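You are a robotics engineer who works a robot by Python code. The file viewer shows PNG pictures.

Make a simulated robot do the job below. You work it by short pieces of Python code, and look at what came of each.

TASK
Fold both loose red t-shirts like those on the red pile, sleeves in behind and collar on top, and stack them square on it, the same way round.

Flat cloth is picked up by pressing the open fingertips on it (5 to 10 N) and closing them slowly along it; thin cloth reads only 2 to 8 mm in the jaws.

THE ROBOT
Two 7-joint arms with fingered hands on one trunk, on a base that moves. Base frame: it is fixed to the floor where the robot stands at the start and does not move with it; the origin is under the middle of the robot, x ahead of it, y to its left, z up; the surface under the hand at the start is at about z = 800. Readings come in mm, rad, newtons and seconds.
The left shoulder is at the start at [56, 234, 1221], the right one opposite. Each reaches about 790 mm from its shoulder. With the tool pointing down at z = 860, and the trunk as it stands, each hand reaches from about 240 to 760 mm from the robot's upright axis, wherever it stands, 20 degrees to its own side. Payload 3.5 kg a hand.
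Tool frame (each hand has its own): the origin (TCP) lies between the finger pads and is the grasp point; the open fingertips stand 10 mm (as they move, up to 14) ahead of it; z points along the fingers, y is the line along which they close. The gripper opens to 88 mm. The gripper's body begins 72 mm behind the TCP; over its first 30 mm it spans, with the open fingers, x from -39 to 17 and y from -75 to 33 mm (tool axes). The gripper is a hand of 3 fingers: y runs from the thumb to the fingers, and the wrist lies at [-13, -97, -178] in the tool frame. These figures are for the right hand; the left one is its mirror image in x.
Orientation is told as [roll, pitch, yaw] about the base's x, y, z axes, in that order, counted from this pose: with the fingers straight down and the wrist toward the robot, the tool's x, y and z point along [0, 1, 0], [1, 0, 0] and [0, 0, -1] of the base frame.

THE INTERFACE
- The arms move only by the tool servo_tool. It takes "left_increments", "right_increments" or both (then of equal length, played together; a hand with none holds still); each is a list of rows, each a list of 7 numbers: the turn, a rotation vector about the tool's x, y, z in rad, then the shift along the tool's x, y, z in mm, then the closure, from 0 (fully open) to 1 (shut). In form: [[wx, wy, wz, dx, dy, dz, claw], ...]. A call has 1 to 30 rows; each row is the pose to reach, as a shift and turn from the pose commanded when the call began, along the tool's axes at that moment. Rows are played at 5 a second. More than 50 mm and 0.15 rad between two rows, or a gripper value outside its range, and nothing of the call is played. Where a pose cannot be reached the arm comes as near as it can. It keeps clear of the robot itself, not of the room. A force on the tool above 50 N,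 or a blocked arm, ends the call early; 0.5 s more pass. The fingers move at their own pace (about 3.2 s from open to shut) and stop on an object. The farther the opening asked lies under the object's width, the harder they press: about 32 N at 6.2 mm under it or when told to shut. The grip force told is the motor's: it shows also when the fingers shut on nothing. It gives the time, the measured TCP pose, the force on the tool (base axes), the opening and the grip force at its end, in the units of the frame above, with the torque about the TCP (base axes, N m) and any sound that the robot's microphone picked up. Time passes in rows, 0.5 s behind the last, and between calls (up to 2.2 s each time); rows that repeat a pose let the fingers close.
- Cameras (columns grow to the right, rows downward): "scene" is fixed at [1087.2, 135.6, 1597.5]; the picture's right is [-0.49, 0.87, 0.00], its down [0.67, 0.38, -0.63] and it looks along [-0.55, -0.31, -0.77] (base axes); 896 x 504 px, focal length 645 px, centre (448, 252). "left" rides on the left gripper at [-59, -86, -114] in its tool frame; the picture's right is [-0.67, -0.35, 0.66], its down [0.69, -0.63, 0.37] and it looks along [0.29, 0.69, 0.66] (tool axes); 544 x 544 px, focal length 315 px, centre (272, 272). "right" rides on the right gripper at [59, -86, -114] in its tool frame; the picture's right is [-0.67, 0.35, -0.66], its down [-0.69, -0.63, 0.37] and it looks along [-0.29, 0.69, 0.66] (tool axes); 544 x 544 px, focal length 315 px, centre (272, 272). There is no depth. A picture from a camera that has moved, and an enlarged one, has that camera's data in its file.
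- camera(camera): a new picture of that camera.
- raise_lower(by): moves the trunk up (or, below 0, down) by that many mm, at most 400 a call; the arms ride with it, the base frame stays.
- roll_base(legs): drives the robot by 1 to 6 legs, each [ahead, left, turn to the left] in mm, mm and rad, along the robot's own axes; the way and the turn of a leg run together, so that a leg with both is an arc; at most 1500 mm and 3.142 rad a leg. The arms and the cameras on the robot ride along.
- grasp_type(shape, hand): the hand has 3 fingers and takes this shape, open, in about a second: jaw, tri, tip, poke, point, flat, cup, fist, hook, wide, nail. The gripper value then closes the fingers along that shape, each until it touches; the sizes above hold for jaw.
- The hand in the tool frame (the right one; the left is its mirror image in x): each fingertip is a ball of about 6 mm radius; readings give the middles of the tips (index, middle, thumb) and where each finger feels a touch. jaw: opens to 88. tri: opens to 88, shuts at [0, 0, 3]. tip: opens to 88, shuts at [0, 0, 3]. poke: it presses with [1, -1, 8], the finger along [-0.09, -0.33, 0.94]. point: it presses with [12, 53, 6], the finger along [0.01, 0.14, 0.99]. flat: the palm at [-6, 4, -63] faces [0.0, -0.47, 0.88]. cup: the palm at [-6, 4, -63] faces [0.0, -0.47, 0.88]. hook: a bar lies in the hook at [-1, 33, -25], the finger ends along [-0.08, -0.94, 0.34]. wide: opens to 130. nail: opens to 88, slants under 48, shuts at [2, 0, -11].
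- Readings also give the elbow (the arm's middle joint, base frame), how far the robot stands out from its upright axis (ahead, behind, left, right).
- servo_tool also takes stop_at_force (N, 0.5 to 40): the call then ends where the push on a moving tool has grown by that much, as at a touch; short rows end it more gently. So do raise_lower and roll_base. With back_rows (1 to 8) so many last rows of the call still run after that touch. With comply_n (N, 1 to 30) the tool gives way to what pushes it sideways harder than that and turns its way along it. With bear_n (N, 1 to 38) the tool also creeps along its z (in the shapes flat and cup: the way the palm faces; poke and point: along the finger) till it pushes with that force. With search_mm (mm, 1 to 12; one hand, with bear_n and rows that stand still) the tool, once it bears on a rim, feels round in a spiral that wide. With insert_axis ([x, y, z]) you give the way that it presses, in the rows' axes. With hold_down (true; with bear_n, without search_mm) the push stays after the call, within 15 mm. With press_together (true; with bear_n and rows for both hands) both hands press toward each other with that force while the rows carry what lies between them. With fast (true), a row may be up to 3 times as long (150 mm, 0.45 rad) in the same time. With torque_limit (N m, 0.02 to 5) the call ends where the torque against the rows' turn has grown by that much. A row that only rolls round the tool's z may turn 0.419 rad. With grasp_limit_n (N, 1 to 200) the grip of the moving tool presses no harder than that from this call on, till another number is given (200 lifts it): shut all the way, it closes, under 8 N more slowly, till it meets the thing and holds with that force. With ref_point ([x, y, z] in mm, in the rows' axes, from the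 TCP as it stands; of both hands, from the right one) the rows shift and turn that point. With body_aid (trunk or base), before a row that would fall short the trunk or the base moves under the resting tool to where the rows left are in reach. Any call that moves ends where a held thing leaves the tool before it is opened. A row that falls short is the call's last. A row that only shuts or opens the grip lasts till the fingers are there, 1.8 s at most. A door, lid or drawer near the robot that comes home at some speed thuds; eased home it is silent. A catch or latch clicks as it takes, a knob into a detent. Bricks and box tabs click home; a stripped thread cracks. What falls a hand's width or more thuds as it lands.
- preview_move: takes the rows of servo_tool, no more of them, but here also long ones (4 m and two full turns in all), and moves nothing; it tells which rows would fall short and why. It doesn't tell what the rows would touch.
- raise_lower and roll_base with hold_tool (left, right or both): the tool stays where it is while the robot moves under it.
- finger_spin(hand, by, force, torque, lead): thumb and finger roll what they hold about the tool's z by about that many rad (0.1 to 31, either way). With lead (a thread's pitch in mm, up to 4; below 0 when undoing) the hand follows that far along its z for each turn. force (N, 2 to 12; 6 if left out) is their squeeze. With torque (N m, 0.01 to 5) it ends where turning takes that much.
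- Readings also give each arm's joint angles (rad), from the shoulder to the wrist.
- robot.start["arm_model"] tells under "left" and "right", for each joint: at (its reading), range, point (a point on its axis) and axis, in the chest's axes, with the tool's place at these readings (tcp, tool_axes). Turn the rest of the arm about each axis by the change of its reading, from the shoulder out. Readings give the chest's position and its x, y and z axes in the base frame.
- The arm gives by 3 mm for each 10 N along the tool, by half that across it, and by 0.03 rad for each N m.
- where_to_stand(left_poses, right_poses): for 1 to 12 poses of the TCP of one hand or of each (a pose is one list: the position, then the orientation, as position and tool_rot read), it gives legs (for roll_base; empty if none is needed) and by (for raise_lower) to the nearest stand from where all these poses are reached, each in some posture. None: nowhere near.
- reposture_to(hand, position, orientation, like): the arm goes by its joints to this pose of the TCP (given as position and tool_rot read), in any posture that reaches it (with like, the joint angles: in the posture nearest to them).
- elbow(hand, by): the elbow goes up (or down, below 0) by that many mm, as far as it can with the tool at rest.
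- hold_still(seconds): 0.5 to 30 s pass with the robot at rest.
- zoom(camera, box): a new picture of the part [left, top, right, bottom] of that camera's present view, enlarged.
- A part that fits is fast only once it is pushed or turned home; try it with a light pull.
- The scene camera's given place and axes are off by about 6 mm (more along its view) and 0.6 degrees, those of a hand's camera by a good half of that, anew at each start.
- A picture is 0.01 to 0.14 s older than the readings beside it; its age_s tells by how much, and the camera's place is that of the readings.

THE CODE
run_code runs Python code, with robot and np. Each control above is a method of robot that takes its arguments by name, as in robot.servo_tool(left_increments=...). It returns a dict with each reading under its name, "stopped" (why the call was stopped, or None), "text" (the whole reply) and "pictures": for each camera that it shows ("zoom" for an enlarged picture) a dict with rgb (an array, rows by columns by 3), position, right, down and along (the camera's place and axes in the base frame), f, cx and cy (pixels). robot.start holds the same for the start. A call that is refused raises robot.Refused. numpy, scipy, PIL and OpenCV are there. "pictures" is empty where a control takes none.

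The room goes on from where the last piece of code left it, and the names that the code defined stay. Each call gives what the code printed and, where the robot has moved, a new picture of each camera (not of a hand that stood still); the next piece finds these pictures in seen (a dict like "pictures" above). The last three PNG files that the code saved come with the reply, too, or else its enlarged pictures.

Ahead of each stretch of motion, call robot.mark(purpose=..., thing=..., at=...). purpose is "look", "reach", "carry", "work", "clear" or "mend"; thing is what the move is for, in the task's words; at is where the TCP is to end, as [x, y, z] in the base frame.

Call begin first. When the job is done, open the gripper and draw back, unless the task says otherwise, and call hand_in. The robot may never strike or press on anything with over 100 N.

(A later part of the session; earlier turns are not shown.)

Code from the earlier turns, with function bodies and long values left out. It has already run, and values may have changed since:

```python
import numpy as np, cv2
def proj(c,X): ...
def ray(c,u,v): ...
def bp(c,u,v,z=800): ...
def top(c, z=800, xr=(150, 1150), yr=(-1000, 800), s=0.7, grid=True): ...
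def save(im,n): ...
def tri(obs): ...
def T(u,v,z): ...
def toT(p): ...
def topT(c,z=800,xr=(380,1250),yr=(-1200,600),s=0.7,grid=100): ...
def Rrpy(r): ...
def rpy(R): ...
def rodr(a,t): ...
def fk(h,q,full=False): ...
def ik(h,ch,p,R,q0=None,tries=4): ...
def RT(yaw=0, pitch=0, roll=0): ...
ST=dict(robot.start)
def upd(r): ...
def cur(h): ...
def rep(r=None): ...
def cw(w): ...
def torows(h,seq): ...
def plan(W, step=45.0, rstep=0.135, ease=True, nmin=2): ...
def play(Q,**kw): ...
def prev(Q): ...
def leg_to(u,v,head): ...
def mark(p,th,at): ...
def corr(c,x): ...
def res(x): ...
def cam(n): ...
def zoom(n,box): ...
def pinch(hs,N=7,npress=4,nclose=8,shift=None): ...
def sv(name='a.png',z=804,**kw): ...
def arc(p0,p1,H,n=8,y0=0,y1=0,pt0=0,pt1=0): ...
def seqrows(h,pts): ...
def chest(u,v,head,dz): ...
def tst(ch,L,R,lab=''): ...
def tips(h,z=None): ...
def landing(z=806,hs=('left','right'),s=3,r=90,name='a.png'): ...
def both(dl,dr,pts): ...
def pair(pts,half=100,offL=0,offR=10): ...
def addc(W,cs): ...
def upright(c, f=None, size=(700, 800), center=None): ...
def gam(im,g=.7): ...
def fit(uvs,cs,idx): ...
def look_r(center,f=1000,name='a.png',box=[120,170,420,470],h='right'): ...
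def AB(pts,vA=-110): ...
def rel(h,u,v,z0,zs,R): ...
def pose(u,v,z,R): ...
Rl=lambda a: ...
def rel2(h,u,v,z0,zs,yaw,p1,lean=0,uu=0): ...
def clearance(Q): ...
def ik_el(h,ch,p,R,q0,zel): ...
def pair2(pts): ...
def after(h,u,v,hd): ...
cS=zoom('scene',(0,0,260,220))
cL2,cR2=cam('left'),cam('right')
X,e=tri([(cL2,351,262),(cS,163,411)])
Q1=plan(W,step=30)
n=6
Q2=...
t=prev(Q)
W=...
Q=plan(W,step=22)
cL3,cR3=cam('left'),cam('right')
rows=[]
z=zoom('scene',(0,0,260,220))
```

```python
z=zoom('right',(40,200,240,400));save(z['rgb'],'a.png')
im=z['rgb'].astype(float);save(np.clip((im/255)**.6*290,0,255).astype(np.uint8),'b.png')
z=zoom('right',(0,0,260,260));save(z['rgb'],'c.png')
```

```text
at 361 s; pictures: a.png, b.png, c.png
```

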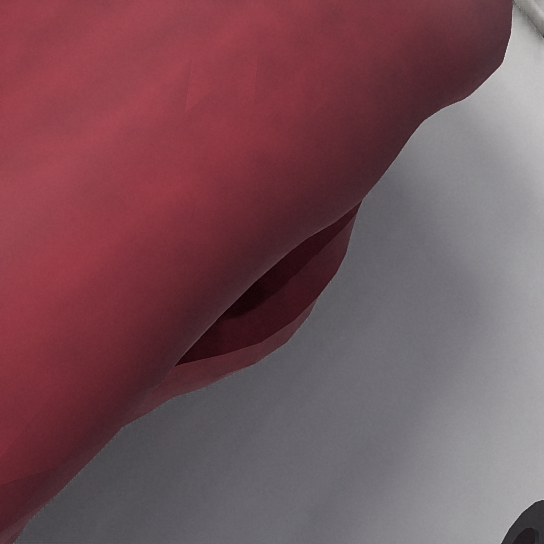

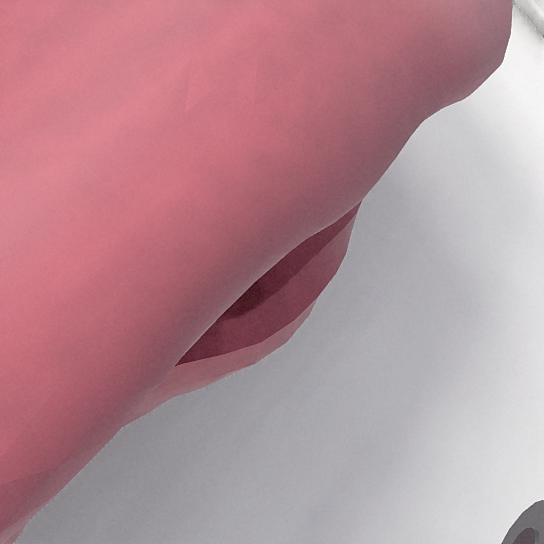

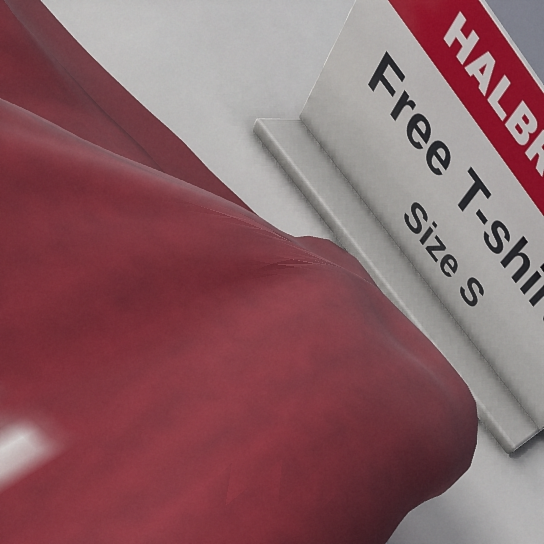

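```python
mark('clear','red pile',(570,-1090,930))
W={'left':[((745,-690,1010),RT(-6,0),None),((690,-760,1100),RT(-18,4),None)],'right':[((670,-1080,925),RT(10,-4),None),((570,-1090,930),RT(22,-6),None)]}
Q=plan(W,step=40);t=prev(Q)
ch=chest(140,-646,-11,-2);q=np.array(ST['right_joint angles'])
for p,R,_ in Q['right']:
    e,q,el=ik('right',ch,p,R,q,1)
print(e,q,el)
if 'every row' in t and el[1]>-1160:
    play(Q);rep()
    z=zoom('scene',(0,0,260,220));save(z['rgb'],'a.png')
    save(upright(cam('right')) if not isinstance(upright(cam('right')),dict) else upright(cam('right'))['rgb'],'b.png')
    save(topT(cam('left'),895,xr=(480,930),yr=(-1060,-640),s=2,grid=50),'c.png')
```

```text
8 rows: every row is in reach
left fingertips at the last pose, as now bent (base frame): [[608.0, -879.0, 1093.0], [618.0, -868.0, 1093.0], [524.0, -832.0, 1102.0]]
right fingertips at the last pose, as now bent (base frame): [[447.0, -1146.0, 932.0], [451.0, -1159.0, 932.0], [353.0, -1174.0, 924.0]]
0.0 [ 0.36  1.02 -0.15  1.69  1.62 -1.23  0.02] [  184. -1149.  1056.]
left: T[ 689.3 -761.3 1099.5] rpy[  0.4   4.1 -18.3] F[-0.1  0.8 -1.3] w86.9 g0.0 q[ 1.34  0.26 -0.58  1.42  1.4  -2.25  1.6 ] el[ 523. -491. 1139.]
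right: T[  568.2 -1090.2   929.8] rpy[ 0.  -6.3 21.8] F[1.7 1.3 1.9] w81.6 g0.1 q[ 0.34  1.04 -0.15  1.72  1.62 -1.2   0.03] el[  178. -1152.  1059.]
base T[ 140.1 -646.4] head -10.9 chest z 1202.8 t 364.3 stopped: None
at 366 s; pictures: scene, right, left, a.png, b.png, c.png
```

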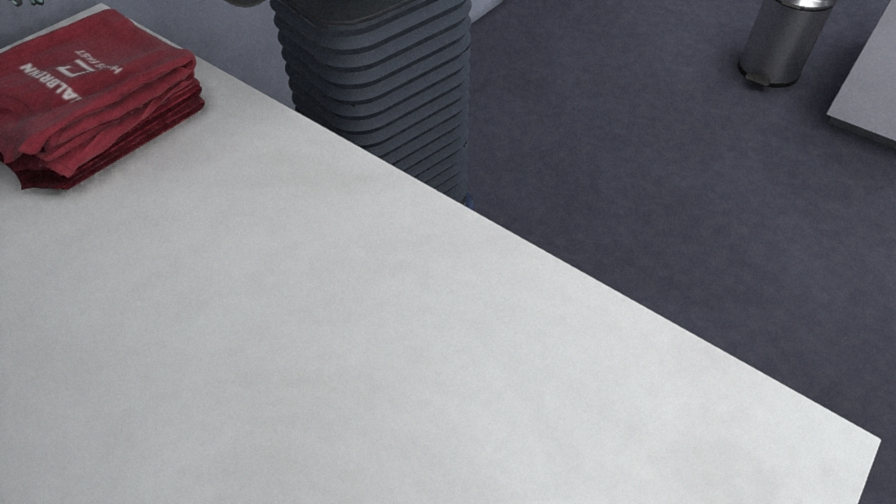

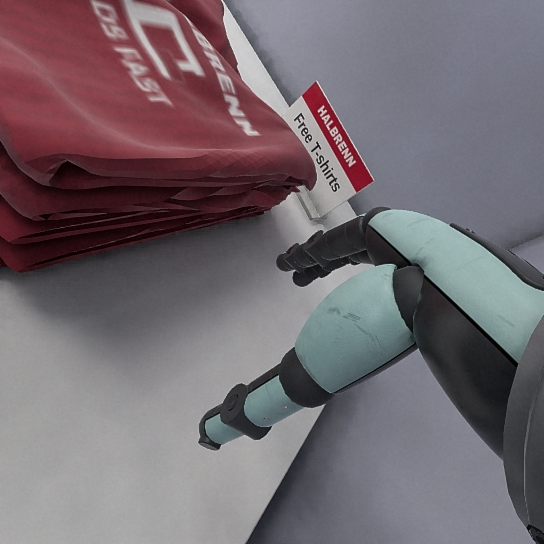

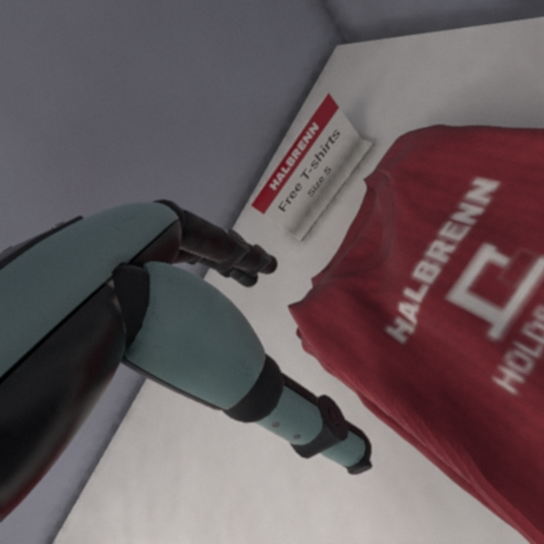

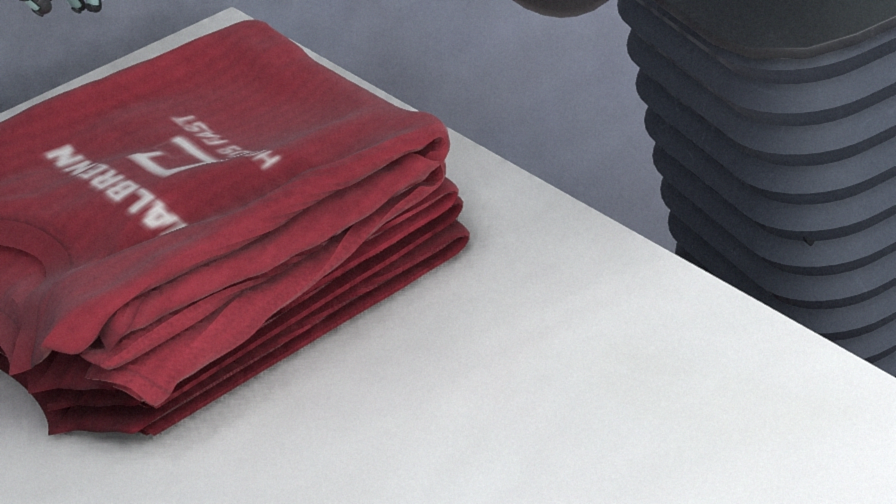

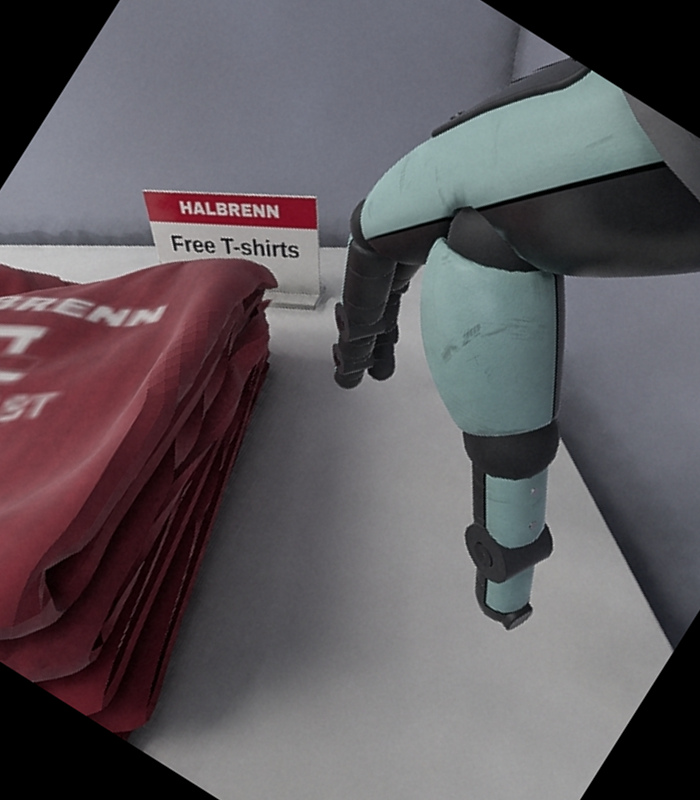

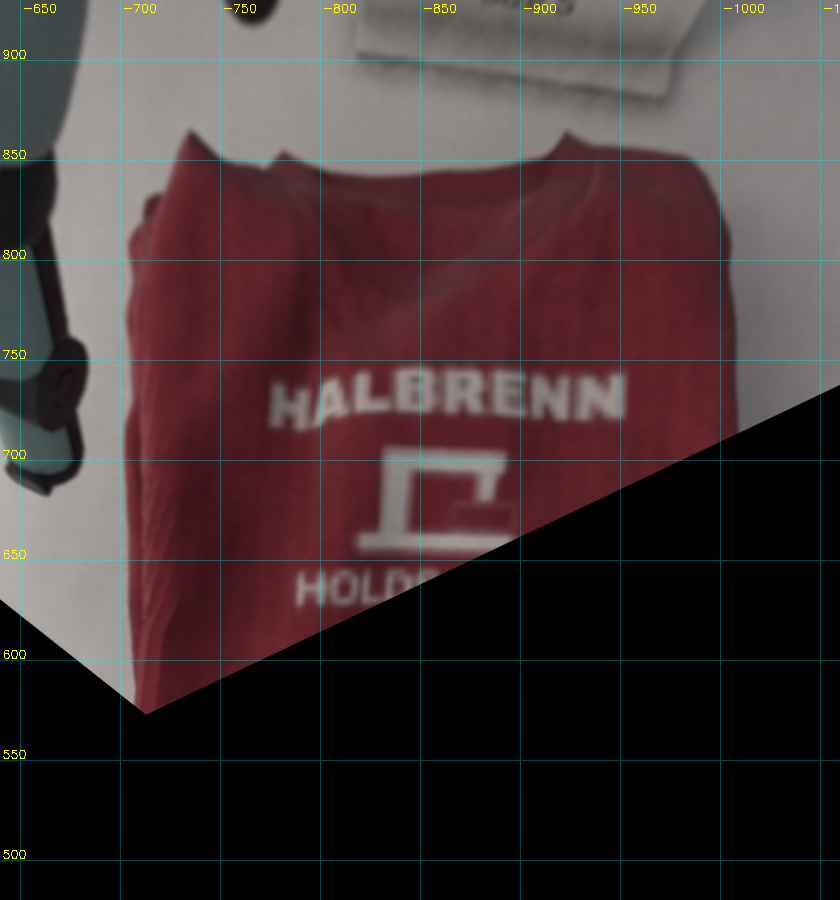

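```python
z=zoom('right',(0,90,330,300));save(z['rgb'],'b.png')
mark('clear','red pile',(480,-1030,1060))
W={'left':[((560,-600,1080),RT(-10,-10),None)],'right':[((480,-1030,1060),RT(5,-14),None)]}
Q=plan(W,step=40);t=prev(Q)
if 'every row' in t:
    play(Q);rep()
z=zoom('scene',(0,0,260,220));save(z['rgb'],'a.png')
```

```text
7 rows: every row is in reach
left fingertips at the last pose, as now bent (base frame): [[507.0, -695.0, 1084.0], [515.0, -683.0, 1085.0], [417.0, -661.0, 1069.0]]
right fingertips at the last pose, as now bent (base frame): [[371.0, -1087.0, 1069.0], [371.0, -1101.0, 1069.0], [275.0, -1087.0, 1048.0]]
left: T[ 559.9 -600.3 1079.2] rpy[ -0.3 -10.2  -9.8] F[-0.  -1.2  0.9] w86.9 g0.0 q[ 1.15  0.89 -0.8   2.48  1.71 -2.48  2.44] el[ 507. -300. 1150.]
right: T[  481.  -1029.8  1060.6] rpy[  0.  -13.7   5.1] F[-0.2 -0.   1.2] w81.6 g0.0 q[ 0.02  1.32  0.24  2.38  1.44 -1.28  0.9 ] el[   99. -1180.  1130.]
base T[ 140.1 -646.4] head -10.9 chest z 1202.2 t 369.8 stopped: None
at 370 s; pictures: scene, right, left, b.png, a.png
```

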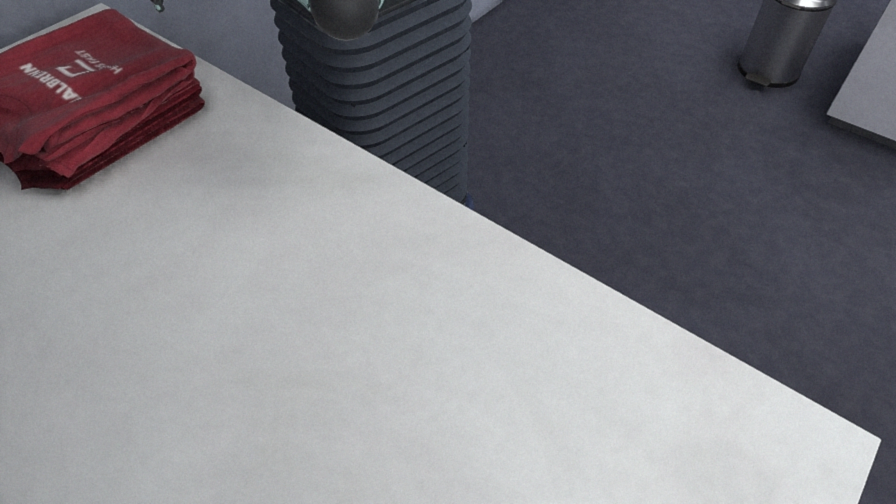

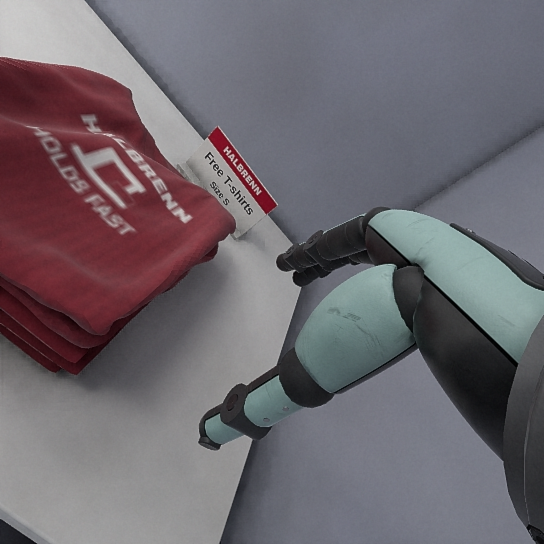

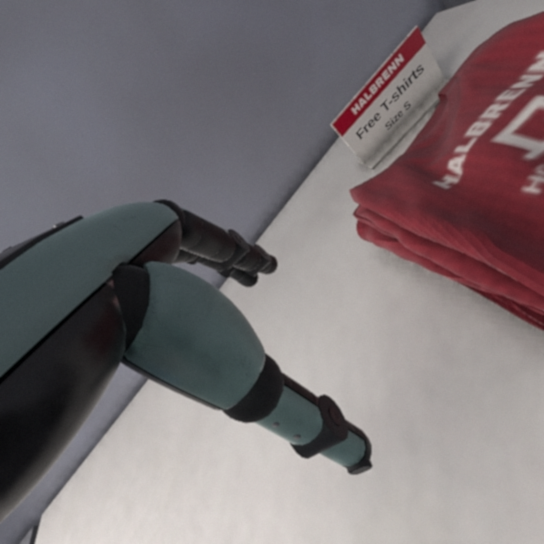

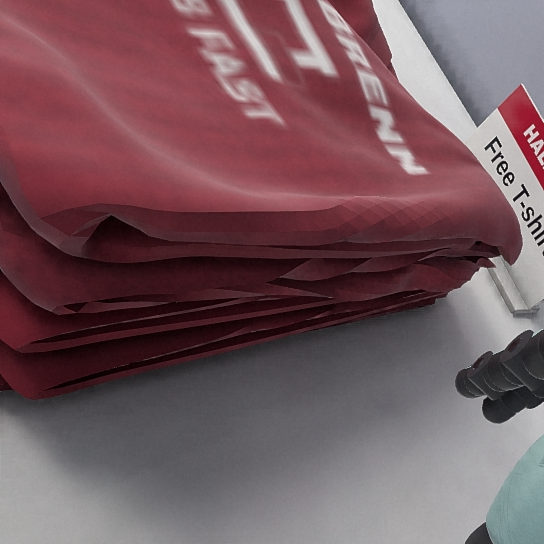

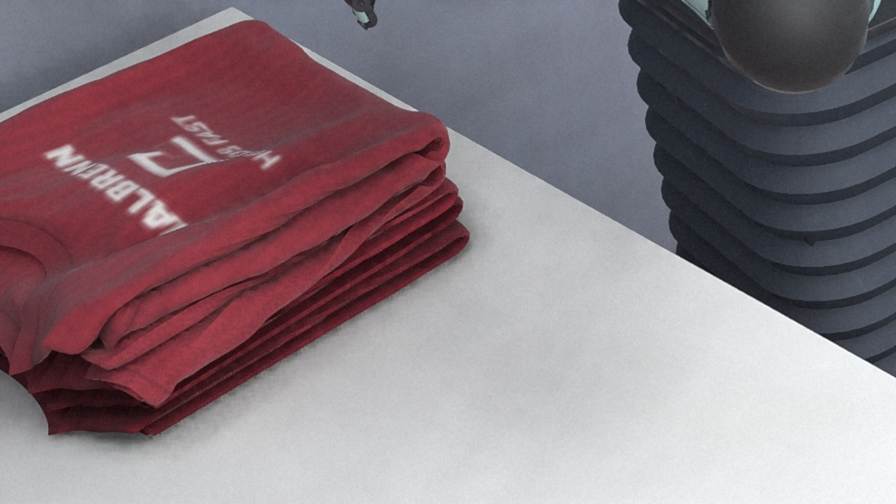

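Request:
hand_in()

```text
Handed in.
```

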